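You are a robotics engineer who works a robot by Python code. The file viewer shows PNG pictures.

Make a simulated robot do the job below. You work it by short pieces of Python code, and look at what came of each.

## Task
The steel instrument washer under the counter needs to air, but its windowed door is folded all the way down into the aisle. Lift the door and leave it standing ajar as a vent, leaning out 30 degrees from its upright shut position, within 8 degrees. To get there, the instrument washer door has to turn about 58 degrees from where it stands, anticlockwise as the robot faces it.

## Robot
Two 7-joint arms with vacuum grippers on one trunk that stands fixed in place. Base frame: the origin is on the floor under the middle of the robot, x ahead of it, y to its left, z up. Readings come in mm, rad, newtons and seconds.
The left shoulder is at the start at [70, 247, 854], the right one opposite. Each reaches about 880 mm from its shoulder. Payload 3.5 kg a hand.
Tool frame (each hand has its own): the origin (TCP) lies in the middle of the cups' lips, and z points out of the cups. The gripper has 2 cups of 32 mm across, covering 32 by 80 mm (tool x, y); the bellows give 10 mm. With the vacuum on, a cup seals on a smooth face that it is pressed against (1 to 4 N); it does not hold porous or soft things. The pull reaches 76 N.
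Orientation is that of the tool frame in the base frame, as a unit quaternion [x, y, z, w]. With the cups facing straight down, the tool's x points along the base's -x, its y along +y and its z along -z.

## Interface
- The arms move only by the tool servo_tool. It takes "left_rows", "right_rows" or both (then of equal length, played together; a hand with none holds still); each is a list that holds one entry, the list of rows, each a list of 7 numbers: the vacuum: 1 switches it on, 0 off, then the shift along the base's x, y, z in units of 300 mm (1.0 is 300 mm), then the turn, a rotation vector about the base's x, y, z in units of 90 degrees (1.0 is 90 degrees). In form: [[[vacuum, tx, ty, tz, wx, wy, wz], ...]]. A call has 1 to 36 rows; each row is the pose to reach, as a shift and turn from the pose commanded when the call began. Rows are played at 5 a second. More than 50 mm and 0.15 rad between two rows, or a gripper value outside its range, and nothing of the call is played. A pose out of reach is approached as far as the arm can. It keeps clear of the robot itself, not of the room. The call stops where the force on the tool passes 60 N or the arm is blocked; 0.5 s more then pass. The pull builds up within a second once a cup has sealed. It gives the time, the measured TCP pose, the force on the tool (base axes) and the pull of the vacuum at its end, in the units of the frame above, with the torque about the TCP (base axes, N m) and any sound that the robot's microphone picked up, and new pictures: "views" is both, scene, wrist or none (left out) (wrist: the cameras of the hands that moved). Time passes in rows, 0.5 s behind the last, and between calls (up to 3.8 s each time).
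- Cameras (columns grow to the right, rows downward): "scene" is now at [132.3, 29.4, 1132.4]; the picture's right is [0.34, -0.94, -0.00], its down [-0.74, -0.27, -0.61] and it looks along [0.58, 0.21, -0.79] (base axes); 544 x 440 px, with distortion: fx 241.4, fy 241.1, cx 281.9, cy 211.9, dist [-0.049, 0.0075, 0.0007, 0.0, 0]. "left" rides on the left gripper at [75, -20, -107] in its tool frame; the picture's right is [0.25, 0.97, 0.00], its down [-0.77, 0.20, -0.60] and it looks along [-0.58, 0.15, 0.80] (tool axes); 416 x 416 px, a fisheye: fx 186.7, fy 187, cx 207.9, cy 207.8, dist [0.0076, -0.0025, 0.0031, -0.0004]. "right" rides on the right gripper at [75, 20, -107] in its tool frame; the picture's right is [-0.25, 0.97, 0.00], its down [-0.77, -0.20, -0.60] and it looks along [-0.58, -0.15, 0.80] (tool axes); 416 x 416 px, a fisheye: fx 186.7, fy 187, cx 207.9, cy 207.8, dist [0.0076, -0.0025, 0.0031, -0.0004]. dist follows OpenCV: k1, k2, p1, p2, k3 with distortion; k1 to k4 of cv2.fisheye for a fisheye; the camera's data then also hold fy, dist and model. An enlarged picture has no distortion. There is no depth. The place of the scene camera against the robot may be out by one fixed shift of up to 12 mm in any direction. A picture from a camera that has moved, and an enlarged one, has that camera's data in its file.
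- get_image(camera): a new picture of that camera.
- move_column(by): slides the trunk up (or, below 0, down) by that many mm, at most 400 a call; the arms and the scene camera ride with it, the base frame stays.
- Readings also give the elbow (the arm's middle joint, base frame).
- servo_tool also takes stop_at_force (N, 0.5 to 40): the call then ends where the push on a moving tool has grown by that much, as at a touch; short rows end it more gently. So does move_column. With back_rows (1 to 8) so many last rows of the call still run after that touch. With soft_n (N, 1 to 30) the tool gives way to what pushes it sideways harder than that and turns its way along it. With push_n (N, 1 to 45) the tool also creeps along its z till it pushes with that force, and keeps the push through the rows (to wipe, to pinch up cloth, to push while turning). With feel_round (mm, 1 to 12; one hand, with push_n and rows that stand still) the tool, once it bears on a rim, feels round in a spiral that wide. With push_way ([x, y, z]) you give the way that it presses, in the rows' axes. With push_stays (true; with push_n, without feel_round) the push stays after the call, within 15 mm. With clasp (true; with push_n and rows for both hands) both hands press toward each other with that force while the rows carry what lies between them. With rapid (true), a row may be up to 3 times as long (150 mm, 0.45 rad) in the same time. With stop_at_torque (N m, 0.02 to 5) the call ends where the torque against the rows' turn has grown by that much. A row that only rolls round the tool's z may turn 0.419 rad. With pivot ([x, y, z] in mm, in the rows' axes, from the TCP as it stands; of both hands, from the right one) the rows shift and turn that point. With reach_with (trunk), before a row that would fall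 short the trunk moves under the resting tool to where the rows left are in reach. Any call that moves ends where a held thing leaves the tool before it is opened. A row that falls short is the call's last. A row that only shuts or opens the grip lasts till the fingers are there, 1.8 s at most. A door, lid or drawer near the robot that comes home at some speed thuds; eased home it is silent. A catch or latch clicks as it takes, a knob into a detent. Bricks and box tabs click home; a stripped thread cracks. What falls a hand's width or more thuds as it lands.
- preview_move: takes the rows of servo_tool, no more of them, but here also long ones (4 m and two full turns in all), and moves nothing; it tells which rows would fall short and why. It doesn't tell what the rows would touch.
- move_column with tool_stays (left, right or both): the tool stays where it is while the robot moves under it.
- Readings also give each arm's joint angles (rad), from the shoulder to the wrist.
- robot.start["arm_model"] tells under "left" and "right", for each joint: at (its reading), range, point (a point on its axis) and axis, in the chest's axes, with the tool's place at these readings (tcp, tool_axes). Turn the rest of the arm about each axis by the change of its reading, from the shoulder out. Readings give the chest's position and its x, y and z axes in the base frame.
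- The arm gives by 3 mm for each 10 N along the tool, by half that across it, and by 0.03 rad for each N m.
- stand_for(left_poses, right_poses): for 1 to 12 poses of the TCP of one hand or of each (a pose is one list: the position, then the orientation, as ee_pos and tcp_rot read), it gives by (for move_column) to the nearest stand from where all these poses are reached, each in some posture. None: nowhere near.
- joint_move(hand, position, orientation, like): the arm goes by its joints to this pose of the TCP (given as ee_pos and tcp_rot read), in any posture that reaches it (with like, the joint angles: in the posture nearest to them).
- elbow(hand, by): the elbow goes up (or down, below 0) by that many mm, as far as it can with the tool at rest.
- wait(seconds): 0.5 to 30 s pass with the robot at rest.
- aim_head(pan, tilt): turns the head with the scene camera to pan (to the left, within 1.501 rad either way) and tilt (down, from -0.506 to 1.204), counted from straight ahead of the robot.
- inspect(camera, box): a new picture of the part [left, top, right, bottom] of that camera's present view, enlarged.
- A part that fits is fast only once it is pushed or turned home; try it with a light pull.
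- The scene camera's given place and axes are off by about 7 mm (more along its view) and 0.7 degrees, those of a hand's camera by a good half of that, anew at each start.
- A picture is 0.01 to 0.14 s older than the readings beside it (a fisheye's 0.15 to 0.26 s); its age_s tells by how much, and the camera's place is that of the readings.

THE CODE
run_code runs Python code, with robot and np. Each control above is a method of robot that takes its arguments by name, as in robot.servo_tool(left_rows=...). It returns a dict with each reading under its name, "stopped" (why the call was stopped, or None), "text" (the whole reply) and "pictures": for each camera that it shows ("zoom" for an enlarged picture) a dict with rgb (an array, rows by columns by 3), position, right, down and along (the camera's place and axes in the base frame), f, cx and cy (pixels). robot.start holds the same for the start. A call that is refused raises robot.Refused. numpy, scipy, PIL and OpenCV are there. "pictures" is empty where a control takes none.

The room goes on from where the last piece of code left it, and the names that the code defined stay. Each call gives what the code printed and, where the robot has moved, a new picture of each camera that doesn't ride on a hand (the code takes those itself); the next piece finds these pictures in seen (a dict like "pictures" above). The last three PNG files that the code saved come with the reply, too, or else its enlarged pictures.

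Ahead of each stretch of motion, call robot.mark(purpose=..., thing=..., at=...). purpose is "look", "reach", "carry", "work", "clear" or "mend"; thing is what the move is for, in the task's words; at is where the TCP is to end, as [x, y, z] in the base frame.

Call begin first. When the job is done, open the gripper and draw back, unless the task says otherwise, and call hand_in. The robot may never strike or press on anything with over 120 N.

Request:
begin()

```text
The code runs in /workdir/runs/start0.
time_s: 0.0
left_ee_pos: [603.9, 198.6, 877.9]
left_tcp_rot: [0.0, 1.0, 0.0, 0.0]
left_wrist_force: [0.0, -0.2, -1.1]
left_moment: [-0.03, 0.02, 0.0]
left_pull: 0.1
left_joint angles: [2.606, -0.042, 0.091, 1.358, 0.03, -1.248, 0.072]
left_elbow: [280.2, 226.4, 1146.0]
right_ee_pos: [549.7, -317.5, 852.5]
right_tcp_rot: [0.0, 1.0, 0.001, 0.0]
right_wrist_force: [0.4, 0.0, -0.7]
right_moment: [0.01, 0.02, 0.01]
right_pull: 0.1
right_joint angles: [2.724, 0.145, 0.019, 1.616, 0.305, -1.089, -0.314]
right_elbow: [238.9, -295.6, 1163.0]
trunk travel left (down, up): [-349.0, 491.0]
chest position: [-0.9, -0.4, 854.1]
chest axes: [[1.0, -0.0002, -0.0002], [0.0002, 1.0, 0.0], [0.0002, 0.0, 1.0]]
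head pan, tilt: [0.346, 0.911]
at 0 s; pictures: scene
```

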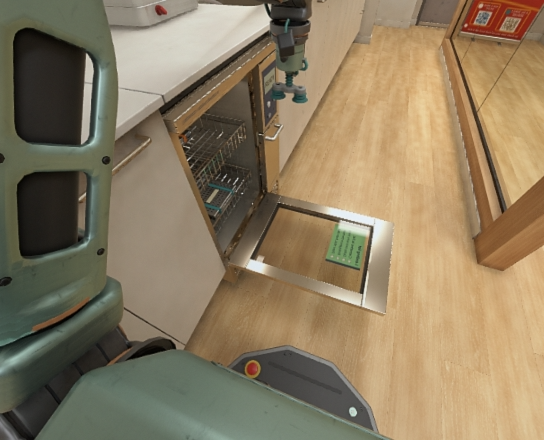

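```python
import json
from PIL import Image
print(robot.start.keys())
print(robot.start['arm_model'])
sp=robot.start['pictures']['scene']
print({k:v for k,v in sp.items() if k!='rgb'})
L=robot.get_image(camera='left'); R=robot.get_image(camera='right')
print(L['text'])
for n,r in (('left',L),('right',R)):
    p=r['pictures'][n]
    print({k:v for k,v in p.items() if k!='rgb'})
    Image.fromarray(p['rgb']).resize((832,832),Image.LANCZOS).save(n+'.png')
Z=robot.inspect(camera='scene',box=[200,160,420,340])
p=Z['pictures']['zoom'];print({k:v for k,v in p.items() if k!='rgb'},p['rgb'].shape)
Image.fromarray(p['rgb']).save('z.png')
```

```text
dict_keys(['stopped', 'text', 'time_s', 'left_ee_pos', 'left_tcp_rot', 'left_wrist_force', 'left_moment', 'left_pull', 'left_joint angles', 'left_elbow', 'right_ee_pos', 'right_tcp_rot', 'right_wrist_force', 'right_moment', 'right_pull', 'right_joint angles', 'right_elbow', 'trunk travel left (down, up)', 'chest position', 'chest axes', 'head pan, tilt', 'pictures', 'arm_model'])
{'left': {'at': [2.60665, -0.04259, 0.09006, 1.35787, 0.02932, -1.24721, 0.07121], 'range': [[-1.15192, 2.96706], [-0.40143, 2.56563], [-2.56563, 2.56563], [0.03491, 2.51327], [-1.46608, 1.46608], [-2.00713, 2.00713], [-3.00197, 3.00197]], 'point': [[69.9, 174.2, 0.1], [69.9, 246.7, 0.1], [124.4, 242.2, 92.2], [278.4, 228.7, 291.3], [529.7, 203.3, 239.4], [603.2, 198.0, 214.7], [603.2, 198.0, 159.7]], 'axis': [[0.0, -1.0, 0.0], [-0.8604, 0.0, 0.5097], [-0.5092, 0.0426, -0.8596], [0.099, 0.995, -0.0093], [0.3171, -0.0226, 0.9481], [-0.0713, -0.9975, 0.0], [-0.0001, 0.0, 1.0]], 'slides': [False, False, False, False, False, False, False], 'tcp': [603.2, 198.0, 24.7], 'tool_axes': [[-1.0, 0.0002, -0.0001], [0.0002, 1.0, 0.0], [0.0001, 0.0, -1.0]]}, 'right': {'at':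 [2.72498, 0.14469, 0.01833, 1.61583, 0.30491, -1.08839, -0.31381], 'range': [[-1.15192, 2.96706], [-0.40143, 2.56563], [-2.56563, 2.56563], [0.03491, 2.51327], [-1.46608, 1.46608], [-2.00713, 2.00713], [-3.00197, 3.00197]], 'point': [[69.9, -174.2, 0.1], [69.9, -246.7, 0.1], [112.8, -262.1, 97.1], [241.3, -297.6, 310.9], [484.6, -295.8, 225.2], [550.1, -317.0, 189.2], [550.1, -317.0, 134.2]], 'axis': [[0.0, -1.0, 0.0], [0.9145, 0.0, -0.4045], [0.4003, -0.1442, 0.905], [0.0415, 0.9894, 0.1392], [-0.441, 0.1432, -0.886], [-0.3088, -0.9511, 0.0], [0.0002, -0.0001, -1.0]], 'slides': [False, False, False, False, False, False, False], 'tcp': [550.1, -317.0, -0.8], 'tool_axes': [[-1.0, 0.0002, -0.0002], [0.0002, 1.0, -0.0001], [0.0002, -0.0001, -1.0]]}}
{'position': array([ 132.3,   29.4, 1132.4]), 'right': array([ 3.380e-01, -9.412e-01, -1.000e-04]), 'down': array([-0.7441, -0.2671, -0.6124]), 'along': array([ 0.5763,  0.207 , -0.7906]), 'f': 241.4, 'cx': 281.9, 'cy': 211.9, 'fy': 241.1, 'dist': array([-0.049 ,  0.0075,  0.0007,  0.    ,  0.    ]), 'model': 'radial', 'age_s': 0.017}
taken
{'position': array([529.1, 178.4, 985.6]), 'right': array([-2.526e-01,  9.676e-01,  1.000e-04]), 'down': array([0.7708, 0.2011, 0.6046]), 'along': array([ 0.5849,  0.1528, -0.7966]), 'f': 186.7, 'cx': 207.9, 'cy': 207.8, 'fy': 187.0, 'dist': array([ 0.0076, -0.0025,  0.0031, -0.0004]), 'model': 'fisheye', 'age_s': 0.16}
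{'position': array([ 475.9, -298.8,  959.3]), 'right': array([ 0.2533,  0.9674, -0.001 ]), 'down': array([ 0.7712, -0.2012,  0.6041]), 'along': array([ 0.5842, -0.1538, -0.7969]), 'f': 186.7, 'cx': 207.9, 'cy': 207.8, 'fy': 187.0, 'dist': array([ 0.0076, -0.0025,  0.0031, -0.0004]), 'model': 'fisheye', 'age_s': 0.202}
{'position': array([ 132.3,   29.4, 1132.4]), 'right': array([ 3.380e-01, -9.412e-01, -1.000e-04]), 'down': array([-0.7441, -0.2671, -0.6124]), 'along': array([ 0.5763,  0.207 , -0.7906]), 'f': 576.8, 'cx': 201.9, 'cy': 126.5, 'age_s': 0.017} (442, 544, 3)
at 0 s; pictures: left.png, right.png, z.png
```

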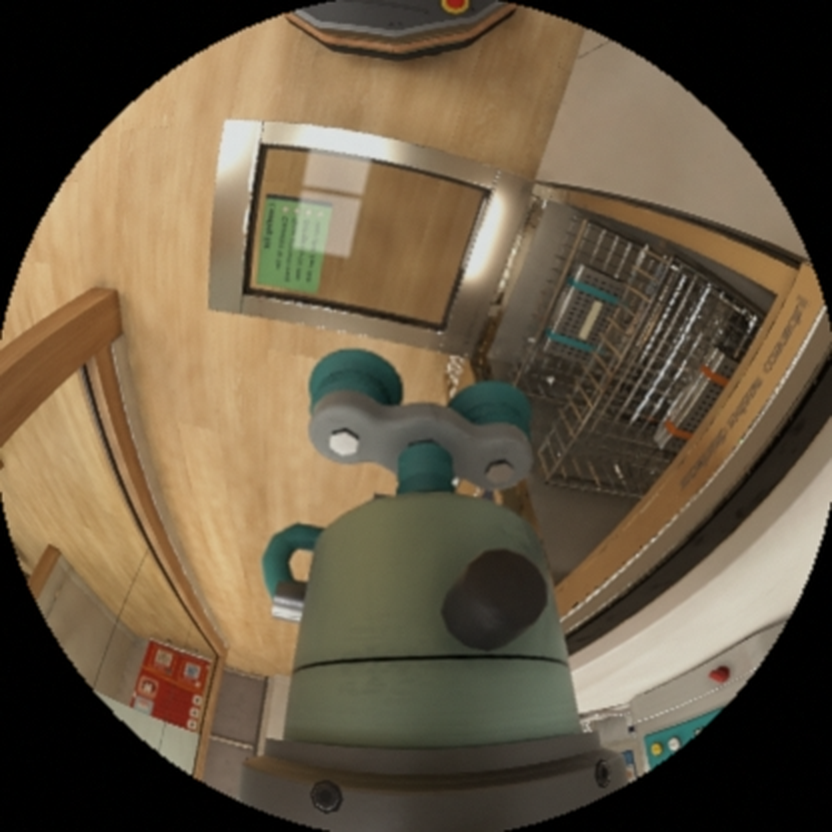

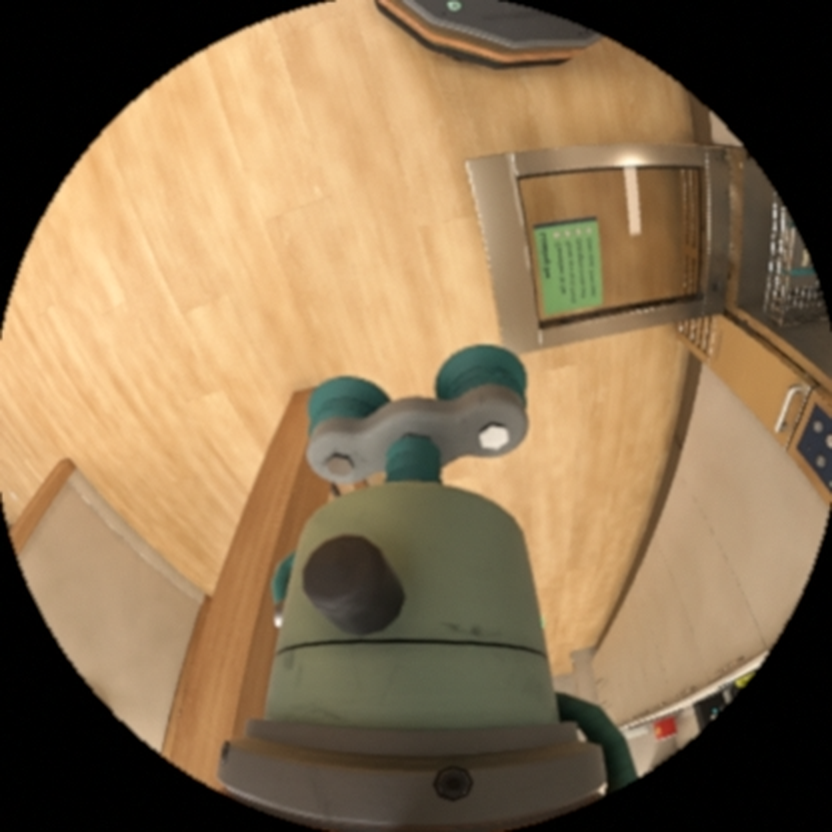

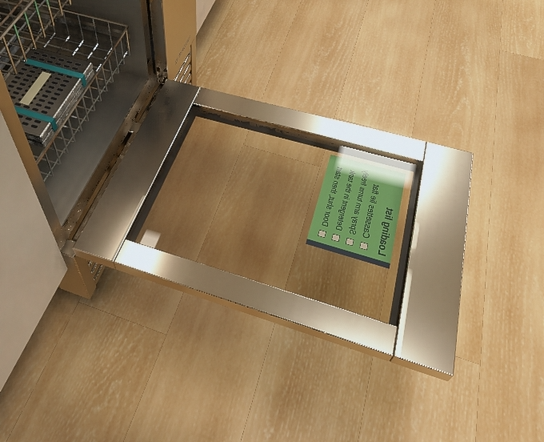

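```python
import cv2
def ray(p,u,v):
    m=p.get('model')
    if m=='fisheye':
        K=np.array([[p['f'],0,p['cx']],[0,p['fy'],p['cy']],[0,0,1]])
        x=(u-p['cx'])/p['f'];y=(v-p['cy'])/p['fy'];td=np.hypot(x,y);t=td;k=p['dist']
        for _ in range(20): t=td/(1+k[0]*t**2+k[1]*t**4+k[2]*t**6+k[3]*t**8)
        d=np.array([x/td*np.sin(t),y/td*np.sin(t),np.cos(t)])
    elif m=='radial':
        K=np.array([[p['f'],0,p['cx']],[0,p['fy'],p['cy']],[0,0,1]])
        x,y=cv2.undistortPoints(np.array([[[u,v]]],float),K,np.array(p['dist']))[0,0];d=np.array([x,y,1])
    else:
        d=np.array([(u-p['cx'])/p['f'],(v-p['cy'])/p.get('fy',p['f']),1])
    w=d[0]*p['right']+d[1]*p['down']+d[2]*p['along']
    return np.array(p['position'],float),w/np.linalg.norm(w)
def proj(p,X):
    d=np.array(X,float)-p['position'];c=np.array([d@p['right'],d@p['down'],d@p['along']])
    m=p.get('model')
    if m=='fisheye':
        r=np.hypot(c[0],c[1]);t=np.arctan2(r,c[2]);k=p['dist'];td=t*(1+k[0]*t**2+k[1]*t**4+k[2]*t**6+k[3]*t**8)
        return np.array([p['cx']+p['f']*td*c[0]/r,p['cy']+p['fy']*td*c[1]/r])
    if m=='radial':
        K=np.array([[p['f'],0,p['cx']],[0,p['fy'],p['cy']],[0,0,1]])
        return cv2.projectPoints(c[None],np.zeros(3),np.zeros(3),K,np.array(p['dist']))[0][0,0]
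    return np.array([p['cx']+p['f']*c[0]/c[2],p['cy']+p.get('fy',p['f'])*c[1]/c[2]])
def tri(rs):
    A=np.zeros((3,3));b=np.zeros(3)
    for o,d in rs:
        M=np.eye(3)-np.outer(d,d);A+=M;b+=M@o
    X=np.linalg.solve(A,b)
    return X,[round(float(np.linalg.norm(np.cross(X-o,d))),1) for o,d in rs]
def zoom(cam,box,name,s=2):
    p=robot.inspect(camera=cam,box=box)['pictures']['zoom']
    im=Image.fromarray(p['rgb']);im.resize((im.width*s,im.height*s),Image.LANCZOS).save(name+'.png');print(name,im.size)
    return p
def rz(p,u,v,s=2): return ray(p,(u+.5)/s-.5,(v+.5)/s-.5)
zs=zoom('scene',[210,170,410,330],'zs')
zl=zoom('left',[95,40,285,200],'zl')
zr=zoom('right',[220,50,390,200],'zr')
```

```text
zs (544, 442)
zl (416, 416)
zr (416, 416)
at 0 s; pictures: zs.png, zl.png, zr.png
```

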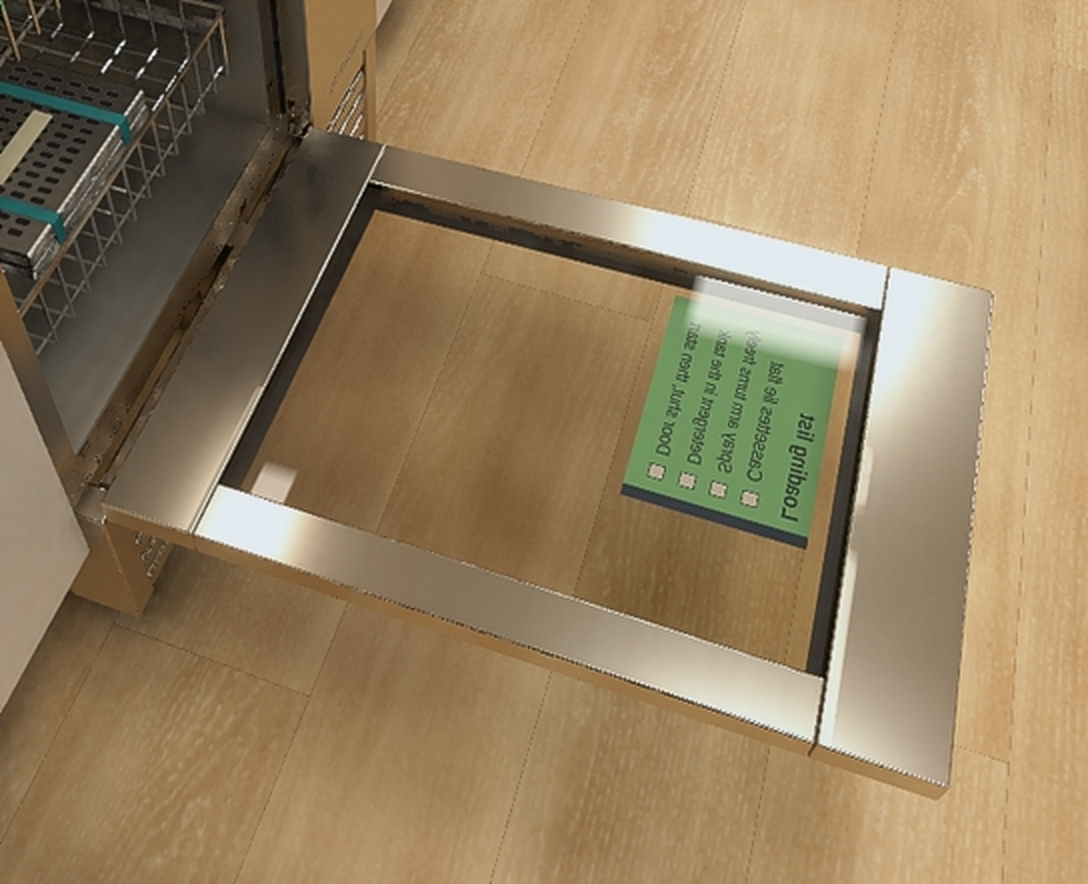

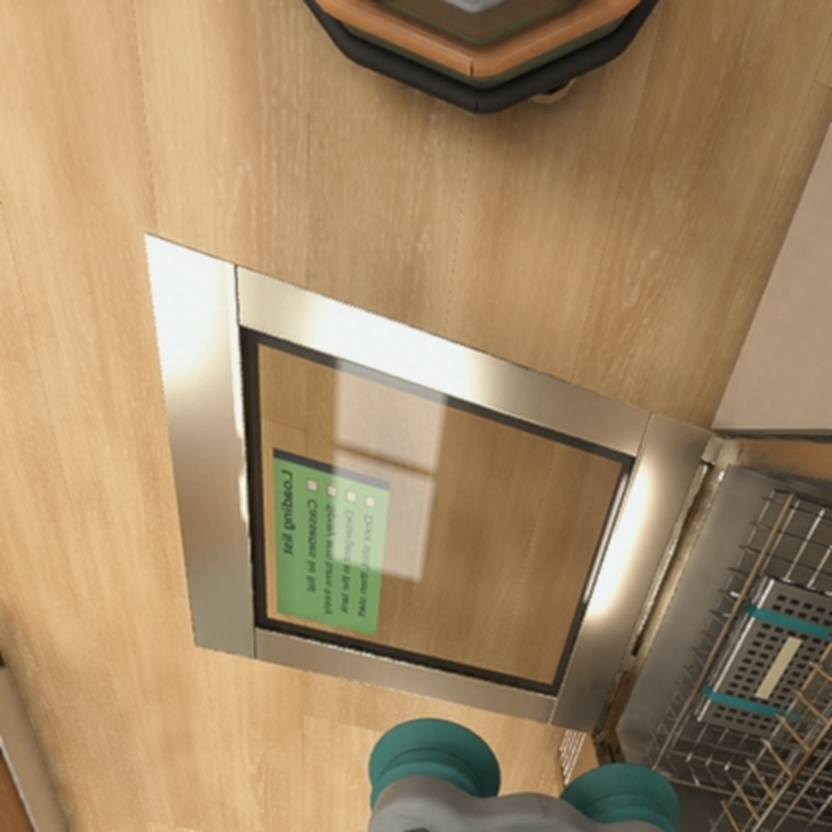

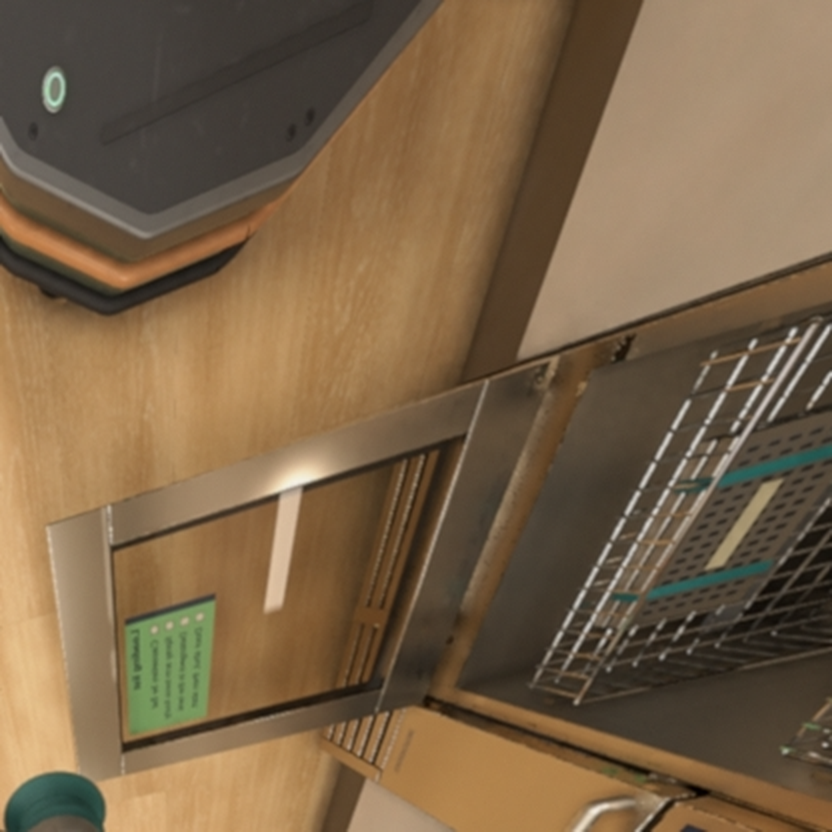

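```python
pts={'tip near':((948,786),(146,233),(48,525)),
'tip far':((992,291),(195,645),None),
'seam tip near':((817,743),(236,265),(108,505)),
'seam tip far':((889,267),(255,658),(123,775)),
'seam h near':((193,533),(652,411),(487,379)),
'seam h far':((385,146),(551,724),(378,712)),
'win tip near':((824,678),(240,325),(111,547)),
'win tip far':((883,310),(255,628),(122,752)),
'win h near':((219,485),(636,457),(467,434)),
'win h far':((371,181),(558,696),(383,688)),
'h near':((104,504),(711,431),(549,362)),
'card':((621,494),(389,482),(216,594)),
'card2':((806,548),(274,449),(125,619)),
}
P={}
for k,v in pts.items():
    rs=[rz(p,*uv) for p,uv in zip((zs,zl,zr),v) if uv]
    X,e=tri(rs);P[k]=X
    print(k,X.round(1),e, tri(rs[1:])[0].round(1) if len(rs)==3 else '')
zs2=zoom('scene',[130,10,330,190],'zs2')
zl2=zoom('left',[240,70,416,340],'zl2')
zr2=zoom('right',[330,50,416,280],'zr2')
```

```text
tip near [ 471.1 -216.7  258. ] [17.1, 8.7, 9.3] [ 473.9 -207.6  257.8]
tip far [ 920.  -243.9  206.7] [6.2, 6.2] 
seam tip near [ 471.2 -134.7  255.2] [16.6, 8.8, 8.8] [ 473.9 -125.9  255.2]
seam tip far [ 882.5 -134.6  260. ] [16.5, 9.4, 8.0] [ 885.8 -126.2  259.2]
seam h near [472.  317.3 242. ] [12.6, 8.2, 5.1] [473.3 325.6 239.9]
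seam h far [878.8 315.8 249.2] [16.9, 12.8, 5.1] [886.1 329.3 241.7]
win tip near [ 516.8 -133.5  254.7] [16.3, 8.1, 9.0] [ 519.6 -124.9  255.7]
win tip far [ 836.7 -134.   258.1] [17.5, 10.8, 8.4] [ 840.2 -124.9  255.9]
win h near [517.5 317.2 238.5] [13.7, 8.0, 6.2] [519.6 324.8 238.8]
win h far [834.2 312.8 247.3] [15.6, 11.7, 4.3] [840.6 326.3 238.4]
h near [473.6 394.5 230.5] [11.6, 8.4, 3.6] [474.1 404.9 224.7]
card [619.4  27.6 228.5] [15.9, 8.7, 8.0] [622.2  35.8 229.3]
card2 [ 619.6 -111.5  231. ] [16.4, 9.4, 8.2] [ 622.2 -102.9  229.8]
zs2 (544, 442)
zl2 (416, 416)
zr2 (416, 416)
at 0 s; pictures: zs2.png, zl2.png, zr2.png
```

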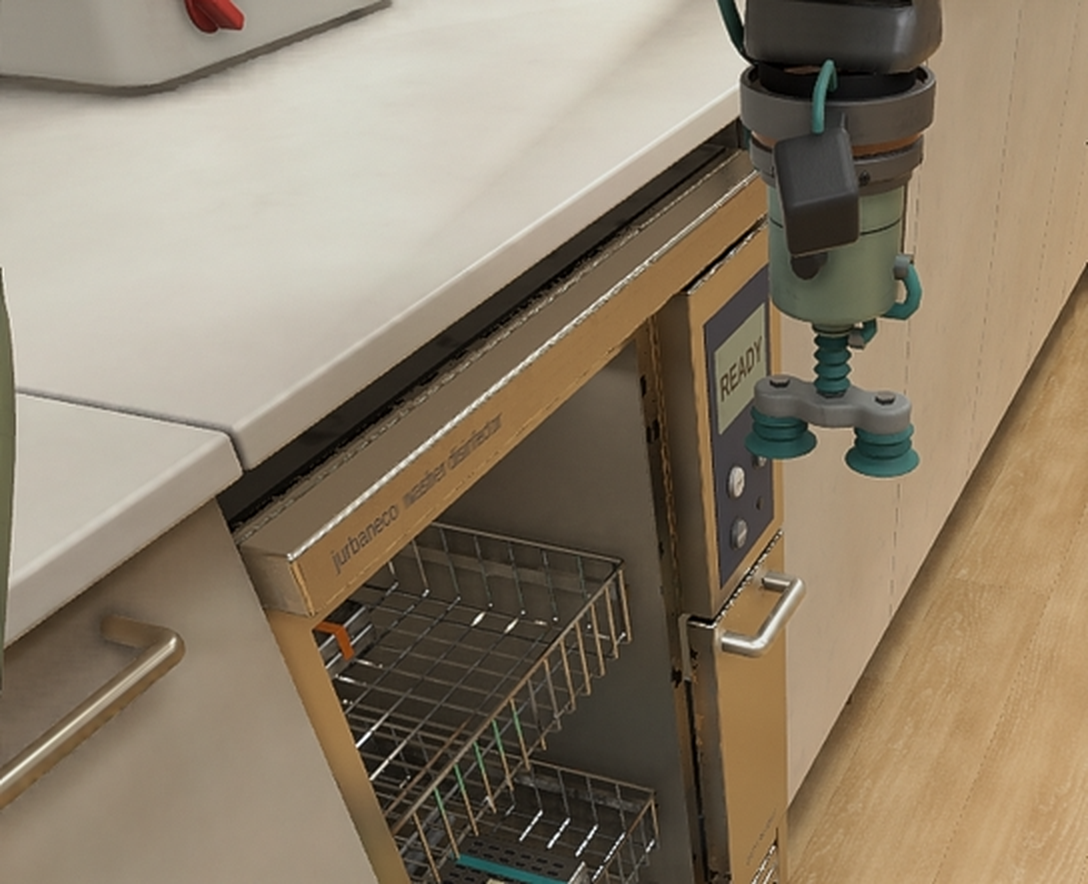

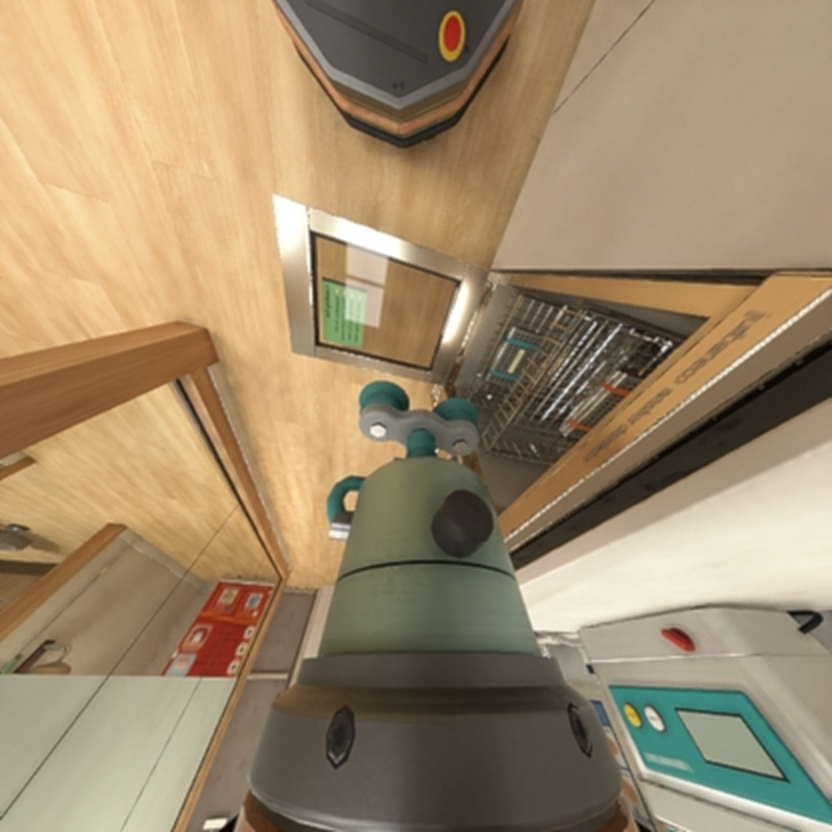

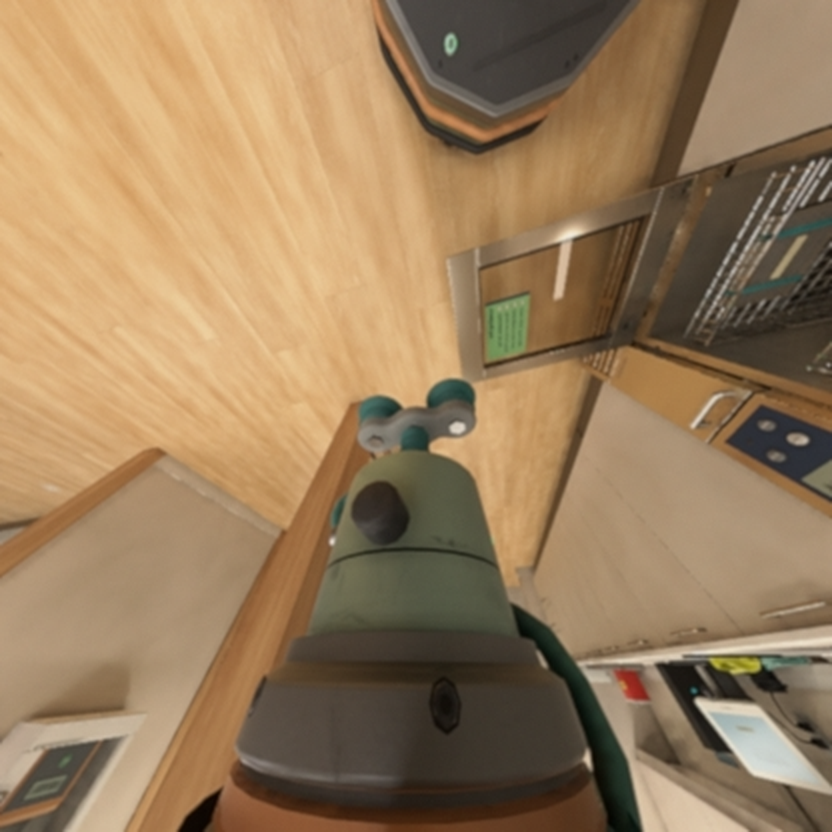

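```python
zl3=zoom('left',[350,100,416,180],'zl3')
zr3=zoom('right',[335,55,405,125],'zr3')
zs3=zoom('scene',[205,235,275,295],'zs3')
```

```text
zl3 (416, 416)
zr3 (416, 416)
zs3 (544, 442)
at 0 s; pictures: zl3.png, zr3.png, zs3.png
```

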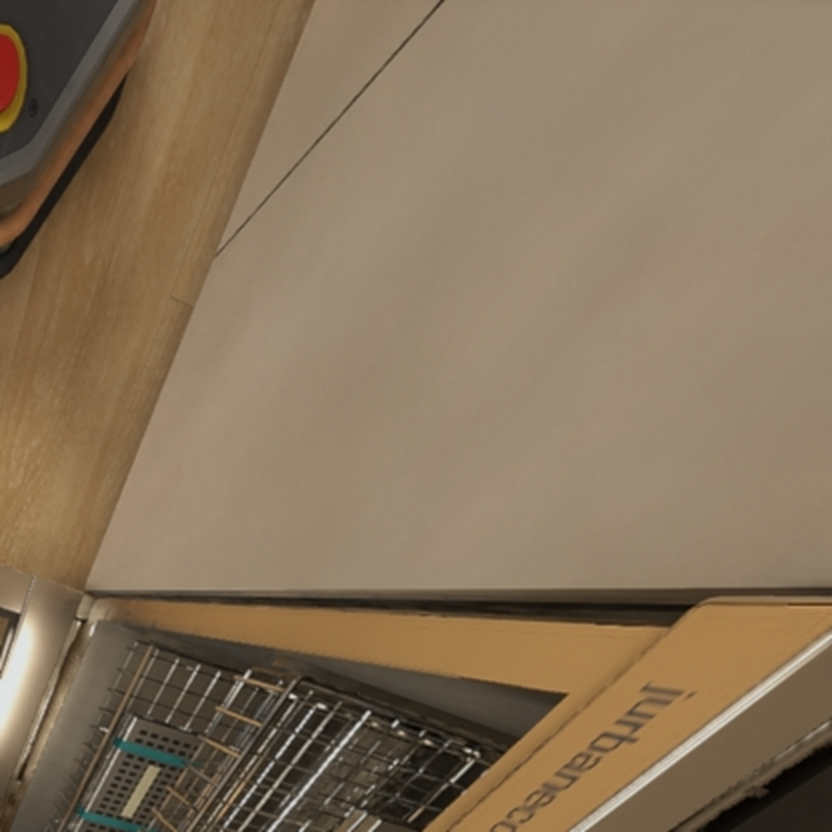

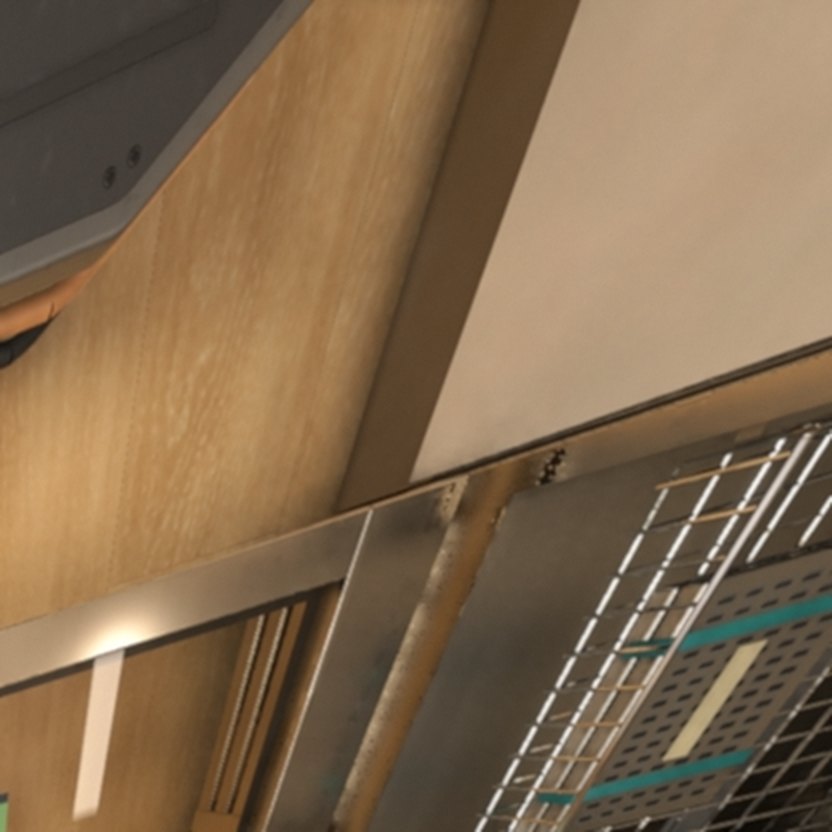

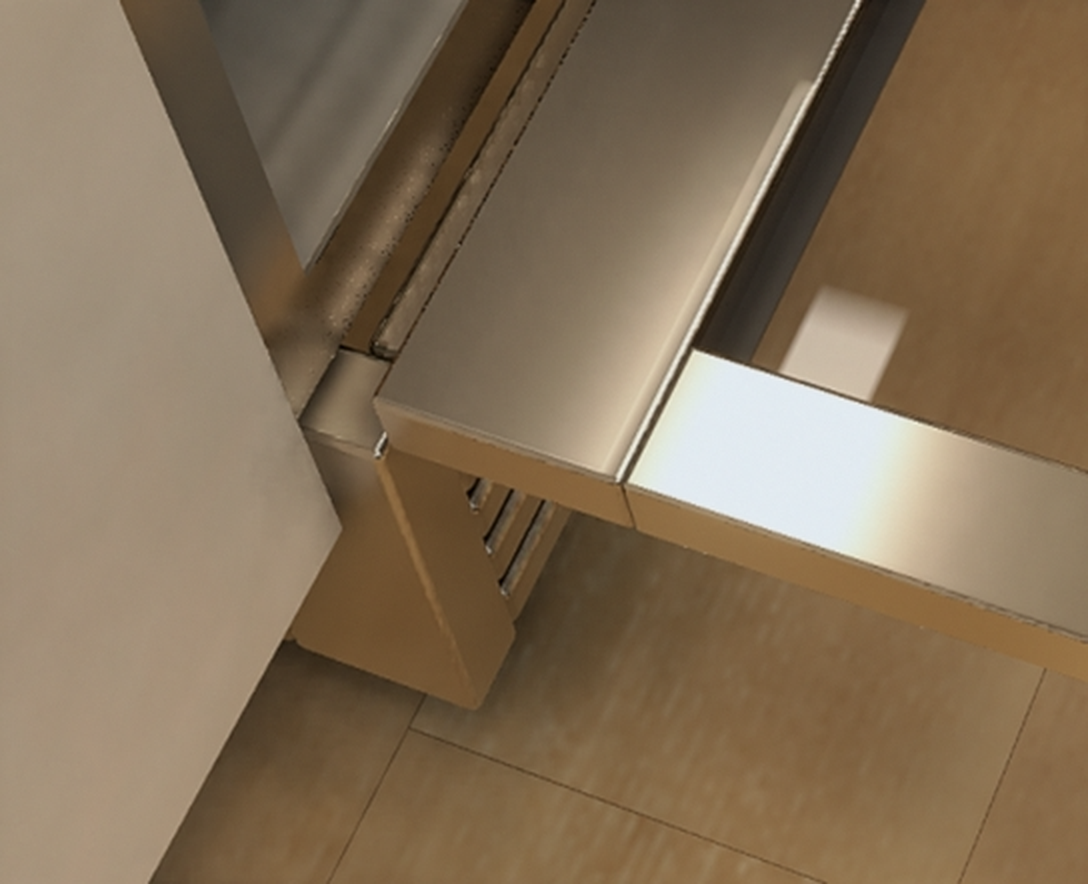

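```python
from scipy.optimize import least_squares
from scipy.spatial.transform import Rotation as Rot
def corr(p,c):
    B=np.array([p['right'],p['down'],p['along']]).T
    q=dict(p);B2=B@Rot.from_rotvec(c[3:]).as_matrix()
    q['position']=p['position']+B@c[:3];q['right'],q['down'],q['along']=B2.T
    return q
obs={k:[(ci,p,uv) for ci,(p,uv) in enumerate(zip((zs,zl,zr),v)) if uv] for k,v in pts.items() if k!='h near'}
obs['fascia bot']=[(0,zs2,(312,615)),(1,zl3,(704,601))]
obs['j']=[(0,zs2,(332,553)),(1,zl3,(693,694))]
known=[((603.9,198.6+24,877.9),zs2,(780,441)),((603.9,198.6-24,877.9),zs2,(882,459))]
def res(x,pr=False):
    C=x.reshape(3,6);r=[]
    for k,o in obs.items():
        rs=[rz(corr(p,C[ci]),*uv) for ci,p,uv in o];X,e=tri(rs)
        if pr: print(k,X.round(1),e);P[k]=X
        for a,d in rs: r+=list(np.cross(X-a,d)/np.linalg.norm(X-a)/0.0015)
    for X,p,uv in known:
        a,d=rz(corr(p,C[0]),*uv);r+=list(np.cross(np.array(X)-a,d)/1.5)
    r+=list(C[0,:3]/8)+list(C[0,3:]/0.01)+list(C[1:,:3].ravel()/3)+list(C[1:,3:].ravel()/0.005)
    return np.array(r)
s=least_squares(res,np.zeros(18),x_scale=[1,1,1,.001,.001,.001]*3);C=s.x.reshape(3,6);print(C.round(4),s.cost);res(s.x,True)
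def onplane(r,ax,val):
    o,d=r;return o+d*(val-o[ax])/d[ax]
x0=P['seam h near'][0]
for n,p,uv in [('door h top',zs3,(376,399)),('door h bot',zs3,(391,448)),('seam top',zs3,(622,484)),('seam bot',zs3,(634,528)),('plinth top front',zs3,(380,458)),('plinth top back',zs3,(302,430)),('plinth bot',zs3,(475,710)),('fascia top',zs2,(291,557)),('fascia top back',zs2,(240,544)),('fascia bot',zs2,(312,615)),('counter top',zs2,(236,432)),('counter bot',zs2,(247,470)),('tip top',zs,(948,786)),('tip bot',zs,(939,800))]:
    print(n,onplane(rz(corr(p,C[0]),*uv),0,x0).round(1))
```

```text
[[-7.6320e+00  7.7455e+00  9.7968e+00  1.5100e-02 -1.1700e-02 -2.2000e-03]
 [-5.3470e-01 -2.9950e-01  1.5036e+00  5.6000e-03  1.1000e-03  5.0000e-04]
 [-9.0990e-01 -3.2360e-01 -1.5538e+00 -7.0000e-04 -1.1000e-03 -1.6000e-03]] 13.673371024336682
tip near [ 471.8 -209.   256.7] [0.7, 0.7, 0.2]
tip far [ 883.1 -206.6  261.3] [0.6, 0.6]
seam tip near [ 471.6 -127.2  253.7] [0.5, 0.4, 0.2]
seam tip far [ 884.8 -126.4  255.4] [1.3, 0.9, 0.6]
seam h near [471.  324.8 239.2] [0.5, 0.4, 0.9]
seam h far [883.1 327.5 240.4] [1.4, 1.8, 1.3]
win tip near [ 517.2 -126.   252.8] [0.4, 0.9, 1.2]
win tip far [ 838.7 -125.9  253.5] [0.3, 1.2, 1.4]
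win h near [516.7 325.2 235. ] [0.9, 0.5, 1.1]
win h far [837.3 323.9 239.5] [1.2, 1.9, 0.8]
card [619.8  35.4 225.2] [1.1, 0.6, 1.4]
card2 [ 620.3 -103.7  228.2] [0.5, 0.4, 0.8]
fascia bot [473.4 402.2 829.6] [0.2, 0.2]
j [496.  400.1 848.4] [0.1, 0.1]
door h top [471.  400.9 237.2]
door h bot [471.  402.5 205.8]
seam top [471.  325.3 238.3]
seam bot [471.  325.5 210.3]
plinth top front [471.  408.1 195.5]
plinth top back [471.  433.4 195.7]
plinth bot [471.  411.3   7.9]
fascia top [471.  398.7 860.5]
fascia top back [471.  424.8 861.5]
fascia bot [471.  399.7 831.9]
counter top [471.  401.7 913.4]
counter bot [471.  403.9 897.8]
tip top [ 471.  -208.4  260.2]
tip bot [ 471.  -211.6  232.6]
at 0 s; pictures: none, as the robot has not moved
```

```python
AM=robot.start['arm_model']
def fk(q,cz,side='left'):
    m=AM[side];R=np.eye(3);t=np.zeros(3);ps=[]
    for i in range(7):
        p=np.array(m['point'][i]);a=np.array(m['axis'][i]);a=a/np.linalg.norm(a)
        ps.append(R@p+t)
        Ri=Rot.from_rotvec(a*(q[i]-m['at'][i])).as_matrix()
        t=t+R@(p-Ri@p);R=R@Ri
    o=np.array([0,0,cz])
    return R@np.array(m['tcp'])+t+o,R@np.array(m['tool_axes']).T,np.array(ps)+o
H=np.array([0,403.,211.])
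Rdown=Rot.from_quat([0,1,0,0])
def doorpose(th,x,yaw,r=572,n=25):
    t=np.radians(th);u=np.array([0,-np.sin(t),np.cos(t)]);nn=np.array([0,np.cos(t),np.sin(t)])
    return H+[x,0,0]+r*u+n*nn, Rot.from_rotvec([-(np.pi/2-t),0,0])*Rot.from_rotvec([0,0,np.radians(yaw)])*Rdown
def ik(p,R,cz,q0,side='left',w=0.3,ey=None):
    rg=np.array(AM[side]['range'])
    def f(q):
        a,b,ps=fk(q,cz,side)
        r=list(a-p)+list(300*Rot.from_matrix(b@R.as_matrix().T).as_rotvec())+list(w*(q-q0))
        if ey is not None: r.append(0.02*(ps[3][1]-ey))
        return r
    s=least_squares(f,np.clip(q0,rg[:,0]+.011,rg[:,1]-.011),bounds=(rg[:,0]+.01,rg[:,1]-.01))
    return s.x,np.linalg.norm(s.fun[:6])
np.set_printoptions(suppress=True,linewidth=200)
print(doorpose(88,550,90)[0],doorpose(88,550,90)[1].as_matrix().round(2))
q0=np.array(AM['left']['at'])
for cz in (520,600,680):
  for x in (540,):
    print('cz',cz,'x',x);q=q0.copy()
    for th in (88,75,60,45,37,30):
        p,R=doorpose(th,x,90);q,e=ik(p,R,cz,q);ps=fk(q,cz)[2]
        print(th,round(e,1),q.round(2),'el',ps[3].round(),'j5',ps[4].round(),'j6',ps[5].round())
for yaw in (90,-90):
    poses=[list(doorpose(th,540,yaw)[0])+list(doorpose(th,540,yaw)[1].as_quat()) for th in (88,75,60,45,30)]
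    print(robot.stand_for(left_poses=poses)['text'])
```

```text
[ 550.         -167.77906564  255.94728279] [[-0.   -1.    0.  ]
 [-1.    0.   -0.03]
 [ 0.03 -0.   -1.  ]]
cz 520 x 540
88 18.3 [ 1.69 -0.39  1.32  0.84  1.34 -0.28  1.26] el [387.  83. 549.] j5 [ 508. -144.  520.] j6 [ 530. -143.  446.]
75 0.0 [ 1.84 -0.19  1.55  1.04  1.38 -0.35  1.3 ] el [402. 149. 613.] j5 [514. -82. 639.] j6 [540. -94. 567.]
60 0.0 [ 1.93  0.12  1.79  1.27  1.4  -0.44  1.33] el [403. 259. 653.] j5 [508.  43. 748.] j6 [540.  15. 683.]
45 0.0 [ 1.99  0.39  1.96  1.32  1.43 -0.62  1.27] el [377. 356. 669.] j5 [497. 186. 822.] j6 [540. 151. 767.]
37 0.0 [ 2.02  0.52  2.01  1.27  1.45 -0.74  1.19] el [357. 398. 672.] j5 [491. 265. 847.] j6 [540. 230. 797.]
30 0.0 [ 2.07  0.62  1.97  1.19  1.46 -0.89  1.1 ] el [334. 431. 679.] j5 [486. 332. 862.] j6 [540. 303. 814.]
cz 600 x 540
88 22.4 [ 1.47 -0.39  1.4   0.74  1.34 -0.04  1.14] el [386.  82. 563.] j5 [ 522. -134.  525.] j6 [ 526. -139.  447.]
75 0.0 [ 1.62 -0.18  1.65  1.03  1.41 -0.1   1.23] el [415. 152. 620.] j5 [533. -76. 642.] j6 [540. -94. 567.]
60 0.0 [ 1.69  0.14  1.92  1.37  1.45 -0.2   1.31] el [424. 267. 655.] j5 [525.  50. 751.] j6 [540.  15. 683.]
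45 0.0 [ 1.73  0.42  2.13  1.5   1.46 -0.41  1.28] el [400. 369. 670.] j5 [510. 195. 824.] j6 [540. 151. 767.]
37 0.0 [ 1.74  0.57  2.21  1.49  1.46 -0.55  1.23] el [377. 418. 673.] j5 [501. 275. 848.] j6 [540. 230. 797.]
30 0.0 [ 1.77  0.69  2.24  1.43  1.46 -0.7   1.15] el [352. 454. 676.] j5 [494. 345. 861.] j6 [540. 303. 814.]
cz 680 x 540
88 29.6 [ 1.   -0.39  2.33  0.53  1.27  1.03  0.47] el [352.  90. 525.] j5 [551. -69. 481.] j6 [ 523. -132.  445.]
75 0.0 [ 1.36 -0.2   1.84  0.92  1.46  0.23  1.05] el [408. 145. 618.] j5 [555. -66. 638.] j6 [540. -94. 567.]
60 0.0 [ 1.48  0.14  1.99  1.41  1.46 -0.01  1.24] el [427. 268. 661.] j5 [539.  54. 751.] j6 [540.  15. 683.]
45 0.0 [ 1.51  0.44  2.22  1.61  1.46 -0.26  1.25] el [404. 376. 678.] j5 [521. 199. 825.] j6 [540. 151. 767.]
37 0.0 [ 1.5   0.59  2.33  1.62  1.46 -0.41  1.2 ] el [381. 426. 680.] j5 [511. 280. 849.] j6 [540. 230. 797.]
30 0.0 [ 1.5   0.71  2.4   1.58  1.46 -0.57  1.13] el [355. 464. 683.] j5 [502. 351. 862.] j6 [540. 303. 814.]
by: None
by: None
at 0 s; pictures: scene
```

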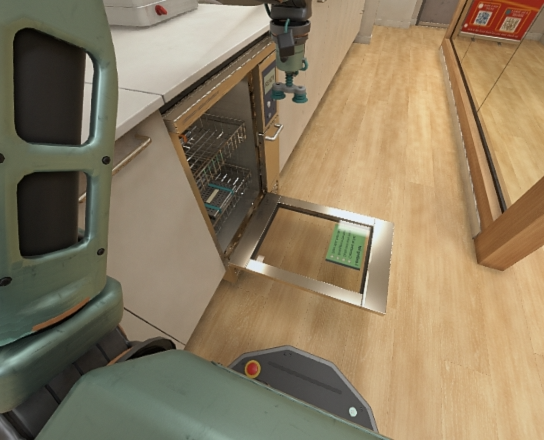

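```python
import time
def rotm(a,t):
    K=np.array([[0,-a[2],a[1]],[a[2],0,-a[0]],[-a[1],a[0],0]]);return np.eye(3)+np.sin(t)*K+(1-np.cos(t))*K@K
MM={s:dict(P=np.array(AM[s]['point']),A=np.array([np.array(a)/np.linalg.norm(a) for a in AM[s]['axis']]),at=np.array(AM[s]['at']),tcp=np.array(AM[s]['tcp']),T=np.array(AM[s]['tool_axes']).T,rg=np.array(AM[s]['range'])) for s in AM}
def fkb(Q,cz,side):
    m=MM[side];N=len(Q);R=np.tile(np.eye(3),(N,1,1));t=np.zeros((N,3));t[:,2]=cz;ps=[];ax=[]
    for i in range(7):
        p=m['P'][i];a=m['A'][i];ps.append(R@p+t);ax.append(R@a)
        Ri=Rot.from_rotvec(np.outer(Q[:,i]-m['at'][i],a)).as_matrix()
        t=t+np.einsum('nij,nj->ni',R,p-Ri@p);R=R@Ri
    return R@m['tcp']+t,R@m['T'],np.stack(ps,1),np.stack(ax,1)
def ikall(p,R,cz,side,N=150,seed=0,Q=None,it=60):
    m=MM[side];rg=m['rg'];rs=np.random.RandomState(seed)
    if Q is None: Q=rs.uniform(rg[:,0],rg[:,1],(N,7))
    for _ in range(it):
        a,b,ps,ax=fkb(Q,cz,side)
        e=np.hstack([(p-a)/300,Rot.from_matrix(R.as_matrix()@b.transpose(0,2,1)).as_rotvec()])
        J=np.concatenate([np.cross(ax,a[:,None]-ps)/300,ax],2).transpose(0,2,1)
        dq=np.einsum('nji,nj->ni',J,np.linalg.solve(J@J.transpose(0,2,1)+1e-3*np.eye(6),e[...,None])[...,0])
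        dq*=np.minimum(1,0.5/np.abs(dq).max(1,keepdims=True).clip(1e-9))
        Q=np.clip(Q+dq,rg[:,0]+.03,rg[:,1]-.03)
    ok=np.linalg.norm(e,axis=1)<0.004
    return Q[ok],ps[ok]
t0=time.time()
for side in ('left','right'):
  for (x,r,n) in ((520,565,25),):
    for th in (88,75,60,45,30):
        p,R=doorpose(th,x,90,r,n);out=[]
        for cz in (510,600,700,800,900,1000,1100,1200):
            Q,ps=ikall(p,R,cz,side)
            if len(Q):
                i=ps[:,3,1].argmin();out.append(f"{cz}:n{len(Q)} el{ps[i,3].round().astype(int)}")
        print(side,x,r,th,' | '.join(out))
print(time.time()-t0)
```

```text
left 520 565 88 
left 520 565 75 510:n43 el[306 103 738] | 600:n46 el[345 101 779] | 700:n46 el[381 101 803] | 800:n41 el[397 101 810] | 900:n40 el[378  99 792]
left 520 565 60 510:n57 el[256 116 788] | 600:n57 el[280 114 859] | 700:n56 el[322 113 917] | 800:n54 el[366 112 952] | 900:n59 el[396 114 969] | 1000:n52 el[403 116 972] | 1100:n60 el[377 130 957]
left 520 565 45 510:n54 el[251 206 817] | 600:n56 el[270 161 885] | 700:n65 el[306 127 942] | 800:n61 el[348 127 992] | 900:n60 el[ 386  127 1021] | 1000:n60 el[ 407  129 1033] | 1100:n58 el[ 403  133 1033] | 1200:n76 el[233 137 900]
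left 520 565 30 510:n86 el[248 368 797] | 600:n83 el[256 334 894] | 700:n83 el[295 304 973] | 800:n83 el[ 346  286 1025] | 900:n81 el[ 392  278 1054] | 1000:n68 el[ 421  278 1067] | 1100:n62 el[ 425  281 1069] | 1200:n64 el[ 396  292 1057]
right 520 565 88 510:n44 el[ 400 -378  561] | 600:n45 el[ 403 -376  568] | 700:n51 el[ 383 -364  570] | 800:n43 el[ 365 -336  618] | 900:n83 el[ 296 -280  624]
right 520 565 75 510:n34 el[ 371 -280  702] | 600:n37 el[ 405 -289  720] | 700:n36 el[ 424 -289  733] | 800:n38 el[ 421 -283  737] | 900:n42 el[ 384 -268  729] | 1000:n69 el[ 289 -244  716]
right 520 565 60 600:n17 el[ 325 -121  819] | 700:n19 el[ 373 -137  857] | 800:n19 el[ 403 -139  877] | 900:n17 el[ 409 -131  886] | 1000:n23 el[ 285 -208  716] | 1100:n20 el[ 288 -169  826]
right 520 565 45 
right 520 565 30 
4.554533243179321
at 0 s; pictures: none, as the robot has not moved
```

```python
for (x,n) in ((494,25),(520,25),(555,5),(580,5)):
  for r in (550,520,490,460,430,400):
    for th in (88,30):
        p,R=doorpose(th,x,0,r,n);out=[]
        for cz in (510,550,600,650,700,750,800,850):
            Q,ps=ikall(p,R,cz,'left',N=120)
            if len(Q):
                i=ps[:,3,1].argmin();out.append(f"{cz}:{ps[i,3,1:].round().astype(int)}" if th==30 else f"{cz}({len(Q)})")
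                last=ps[i]
        print(x,r,th,' '.join(out), (last[4].round(),last[5].round()) if th==30 else '')
```

```text
494 550 88 510(24) 550(23) 600(17) 650(9) 
494 550 30 510:[364 814] 550:[348 858] 600:[329 906] 650:[313 947] 700:[300 981] 750:[ 291 1008] 800:[ 284 1028] 850:[ 281 1043] (array([469., 381., 826.]), array([494., 314., 795.]))
494 520 88 510(31) 550(29) 600(26) 650(33) 700(25) 750(14) 800(1) 
494 520 30 510:[366 813] 550:[351 854] 600:[333 899] 650:[318 937] 700:[307 968] 750:[300 992] 800:[ 295 1009] 850:[ 293 1022] (array([469., 395., 801.]), array([494., 329., 769.]))
494 490 88 510(34) 550(35) 600(30) 650(40) 700(51) 750(33) 800(20) 850(6) 
494 490 30 510:[369 810] 550:[354 849] 600:[338 892] 650:[325 926] 700:[316 954] 750:[310 975] 800:[307 989] 850:[306 999] (array([468., 410., 776.]), array([494., 344., 743.]))
494 460 88 510(41) 550(41) 600(38) 650(49) 700(57) 750(50) 800(30) 850(25) 
494 460 30 510:[372 806] 550:[358 843] 600:[343 882] 650:[332 913] 700:[325 938] 750:[321 955] 800:[319 968] 850:[319 976] (array([468., 424., 751.]), array([494., 359., 717.]))
494 430 88 510(48) 550(47) 600(44) 650(49) 700(63) 750(57) 800(32) 850(31) 
494 430 30 510:[376 800] 550:[363 834] 600:[350 870] 650:[341 899] 700:[335 920] 750:[333 935] 800:[332 945] 850:[333 951] (array([467., 439., 725.]), array([494., 374., 691.]))
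494 400 88 510(50) 550(47) 600(44) 650(42) 700(66) 750(54) 800(41) 850(37) 
494 400 30 510:[380 792] 550:[369 824] 600:[358 857] 650:[351 882] 700:[346 900] 750:[345 913] 800:[345 921] 850:[347 926] (array([467., 453., 699.]), array([494., 389., 665.]))
520 550 88 510(15) 
520 550 30 510:[369 797] 550:[354 842] 600:[336 891] 650:[320 933] 700:[307 968] 750:[297 995] 800:[ 291 1017] 850:[ 287 1032] (array([495., 382., 824.]), array([520., 314., 795.]))
520 520 88 510(33) 550(29) 600(23) 650(18) 700(13) 750(1) 
520 520 30 510:[372 796] 550:[357 839] 600:[340 885] 650:[326 924] 700:[314 955] 750:[306 980] 800:[301 998] 850:[ 298 1012] (array([494., 396., 799.]), array([520., 329., 769.]))
520 490 88 510(37) 550(36) 600(28) 650(48) 700(33) 750(22) 800(4) 
520 490 30 510:[375 794] 550:[361 834] 600:[345 877] 650:[332 913] 700:[323 941] 750:[316 963] 800:[312 978] 850:[311 990] (array([494., 411., 774.]), array([520., 344., 743.]))
520 460 88 510(43) 550(41) 600(34) 650(50) 700(52) 750(28) 800(25) 850(14) 
520 460 30 510:[379 790] 550:[365 827] 600:[351 867] 650:[340 900] 700:[332 925] 750:[327 944] 800:[324 957] 850:[324 966] (array([493., 425., 748.]), array([520., 359., 717.]))
520 430 88 510(45) 550(44) 600(40) 650(47) 700(59) 750(33) 800(30) 850(36) 
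520 430 30 510:[383 784] 550:[371 819] 600:[358 856] 650:[348 885] 700:[342 907] 750:[338 923] 800:[337 935] 850:[337 942] (array([493., 440., 723.]), array([520., 374., 691.]))
520 400 88 510(49) 550(47) 600(46) 650(53) 700(55) 750(37) 800(40) 850(38) 
520 400 30 510:[388 776] 550:[377 809] 600:[365 842] 650:[358 868] 700:[353 888] 750:[350 902] 800:[350 911] 850:[351 917] (array([492., 454., 697.]), array([520., 389., 665.]))
555 550 88  
555 550 30 510:[358 776] 550:[344 822] 600:[328 870] 650:[313 911] 700:[300 945] 750:[291 972] 800:[284 993] 850:[ 279 1009] (array([533., 366., 813.]), array([555., 297., 785.]))
555 520 88 510(27) 550(18) 
555 520 30 510:[362 776] 550:[348 819] 600:[332 864] 650:[319 901] 700:[308 932] 750:[300 956] 800:[294 975] 850:[291 988] (array([533., 380., 788.]), array([555., 312., 759.]))
555 490 88 510(36) 550(34) 600(33) 650(23) 700(1) 750(2) 
555 490 30 510:[366 774] 550:[353 813] 600:[338 855] 650:[326 890] 700:[316 918] 750:[310 939] 800:[305 955] 850:[303 966] (array([532., 395., 762.]), array([555., 327., 733.]))
555 460 88 510(38) 550(37) 600(50) 650(40) 700(26) 750(13) 800(13) 
555 460 30 510:[370 769] 550:[358 806] 600:[344 845] 650:[333 877] 700:[325 902] 750:[320 920] 800:[317 934] 850:[316 943] (array([531., 410., 736.]), array([555., 342., 707.]))
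555 430 88 510(44) 550(38) 600(33) 650(45) 700(32) 750(33) 800(17) 
555 430 30 510:[375 763] 550:[363 798] 600:[351 833] 650:[342 862] 700:[335 884] 750:[331 900] 800:[329 912] 850:[329 919] (array([530., 424., 710.]), array([555., 357., 681.]))
555 400 88 510(42) 550(40) 600(37) 650(49) 700(36) 750(35) 800(39) 850(7) 
555 400 30 510:[380 755] 550:[370 787] 600:[359 820] 650:[351 845] 700:[346 865] 750:[343 878] 800:[342 888] 850:[343 893] (array([529., 439., 684.]), array([555., 372., 655.]))
580 550 88  
580 550 30 510:[362 749] 550:[351 799] 600:[335 850] 650:[321 892] 700:[308 927] 750:[299 955] 800:[291 978] 850:[286 994] (array([558., 367., 810.]), array([580., 297., 785.]))
580 520 88  
580 520 30 510:[367 751] 550:[355 796] 600:[340 844] 650:[327 883] 700:[316 915] 750:[307 940] 800:[301 959] 850:[298 974] (array([557., 381., 785.]), array([580., 312., 759.]))
580 490 88 510(35) 550(31) 600(17) 700(1) 
580 490 30 510:[372 750] 550:[360 792] 600:[346 836] 650:[334 872] 700:[324 901] 750:[317 923] 800:[312 940] 850:[310 952] (array([556., 396., 759.]), array([580., 327., 733.]))
580 460 88 510(37) 550(36) 600(37) 650(29) 700(14) 750(9) 
580 460 30 510:[377 746] 550:[365 785] 600:[352 826] 650:[341 859] 700:[333 885] 750:[327 904] 800:[324 919] 850:[322 928] (array([555., 411., 733.]), array([580., 342., 707.]))
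580 430 88 510(38) 550(34) 600(43) 650(32) 700(31) 750(25) 
580 430 30 510:[382 741] 550:[371 777] 600:[359 814] 650:[350 844] 700:[343 867] 750:[339 884] 800:[336 896] 850:[336 903] (array([554., 425., 707.]), array([580., 357., 681.]))
580 400 88 510(42) 550(39) 600(44) 650(36) 700(35) 750(35) 800(33) 
580 400 30 510:[388 733] 550:[378 766] 600:[367 800] 650:[359 827] 700:[354 847] 750:[350 862] 800:[349 872] 850:[349 877] (array([553., 440., 680.]), array([580., 372., 655.]))
at 0 s; pictures: none, as the robot has not moved
```

```python
a=zoom('scene',[230,0,350,110],'a')
b=zoom('scene',[315,255,400,320],'b')
c=zoom('left',[105,50,165,110],'c')
```

```text
a (544, 442)
b (544, 442)
c (416, 416)
at 0 s; pictures: a.png, b.png, c.png
```

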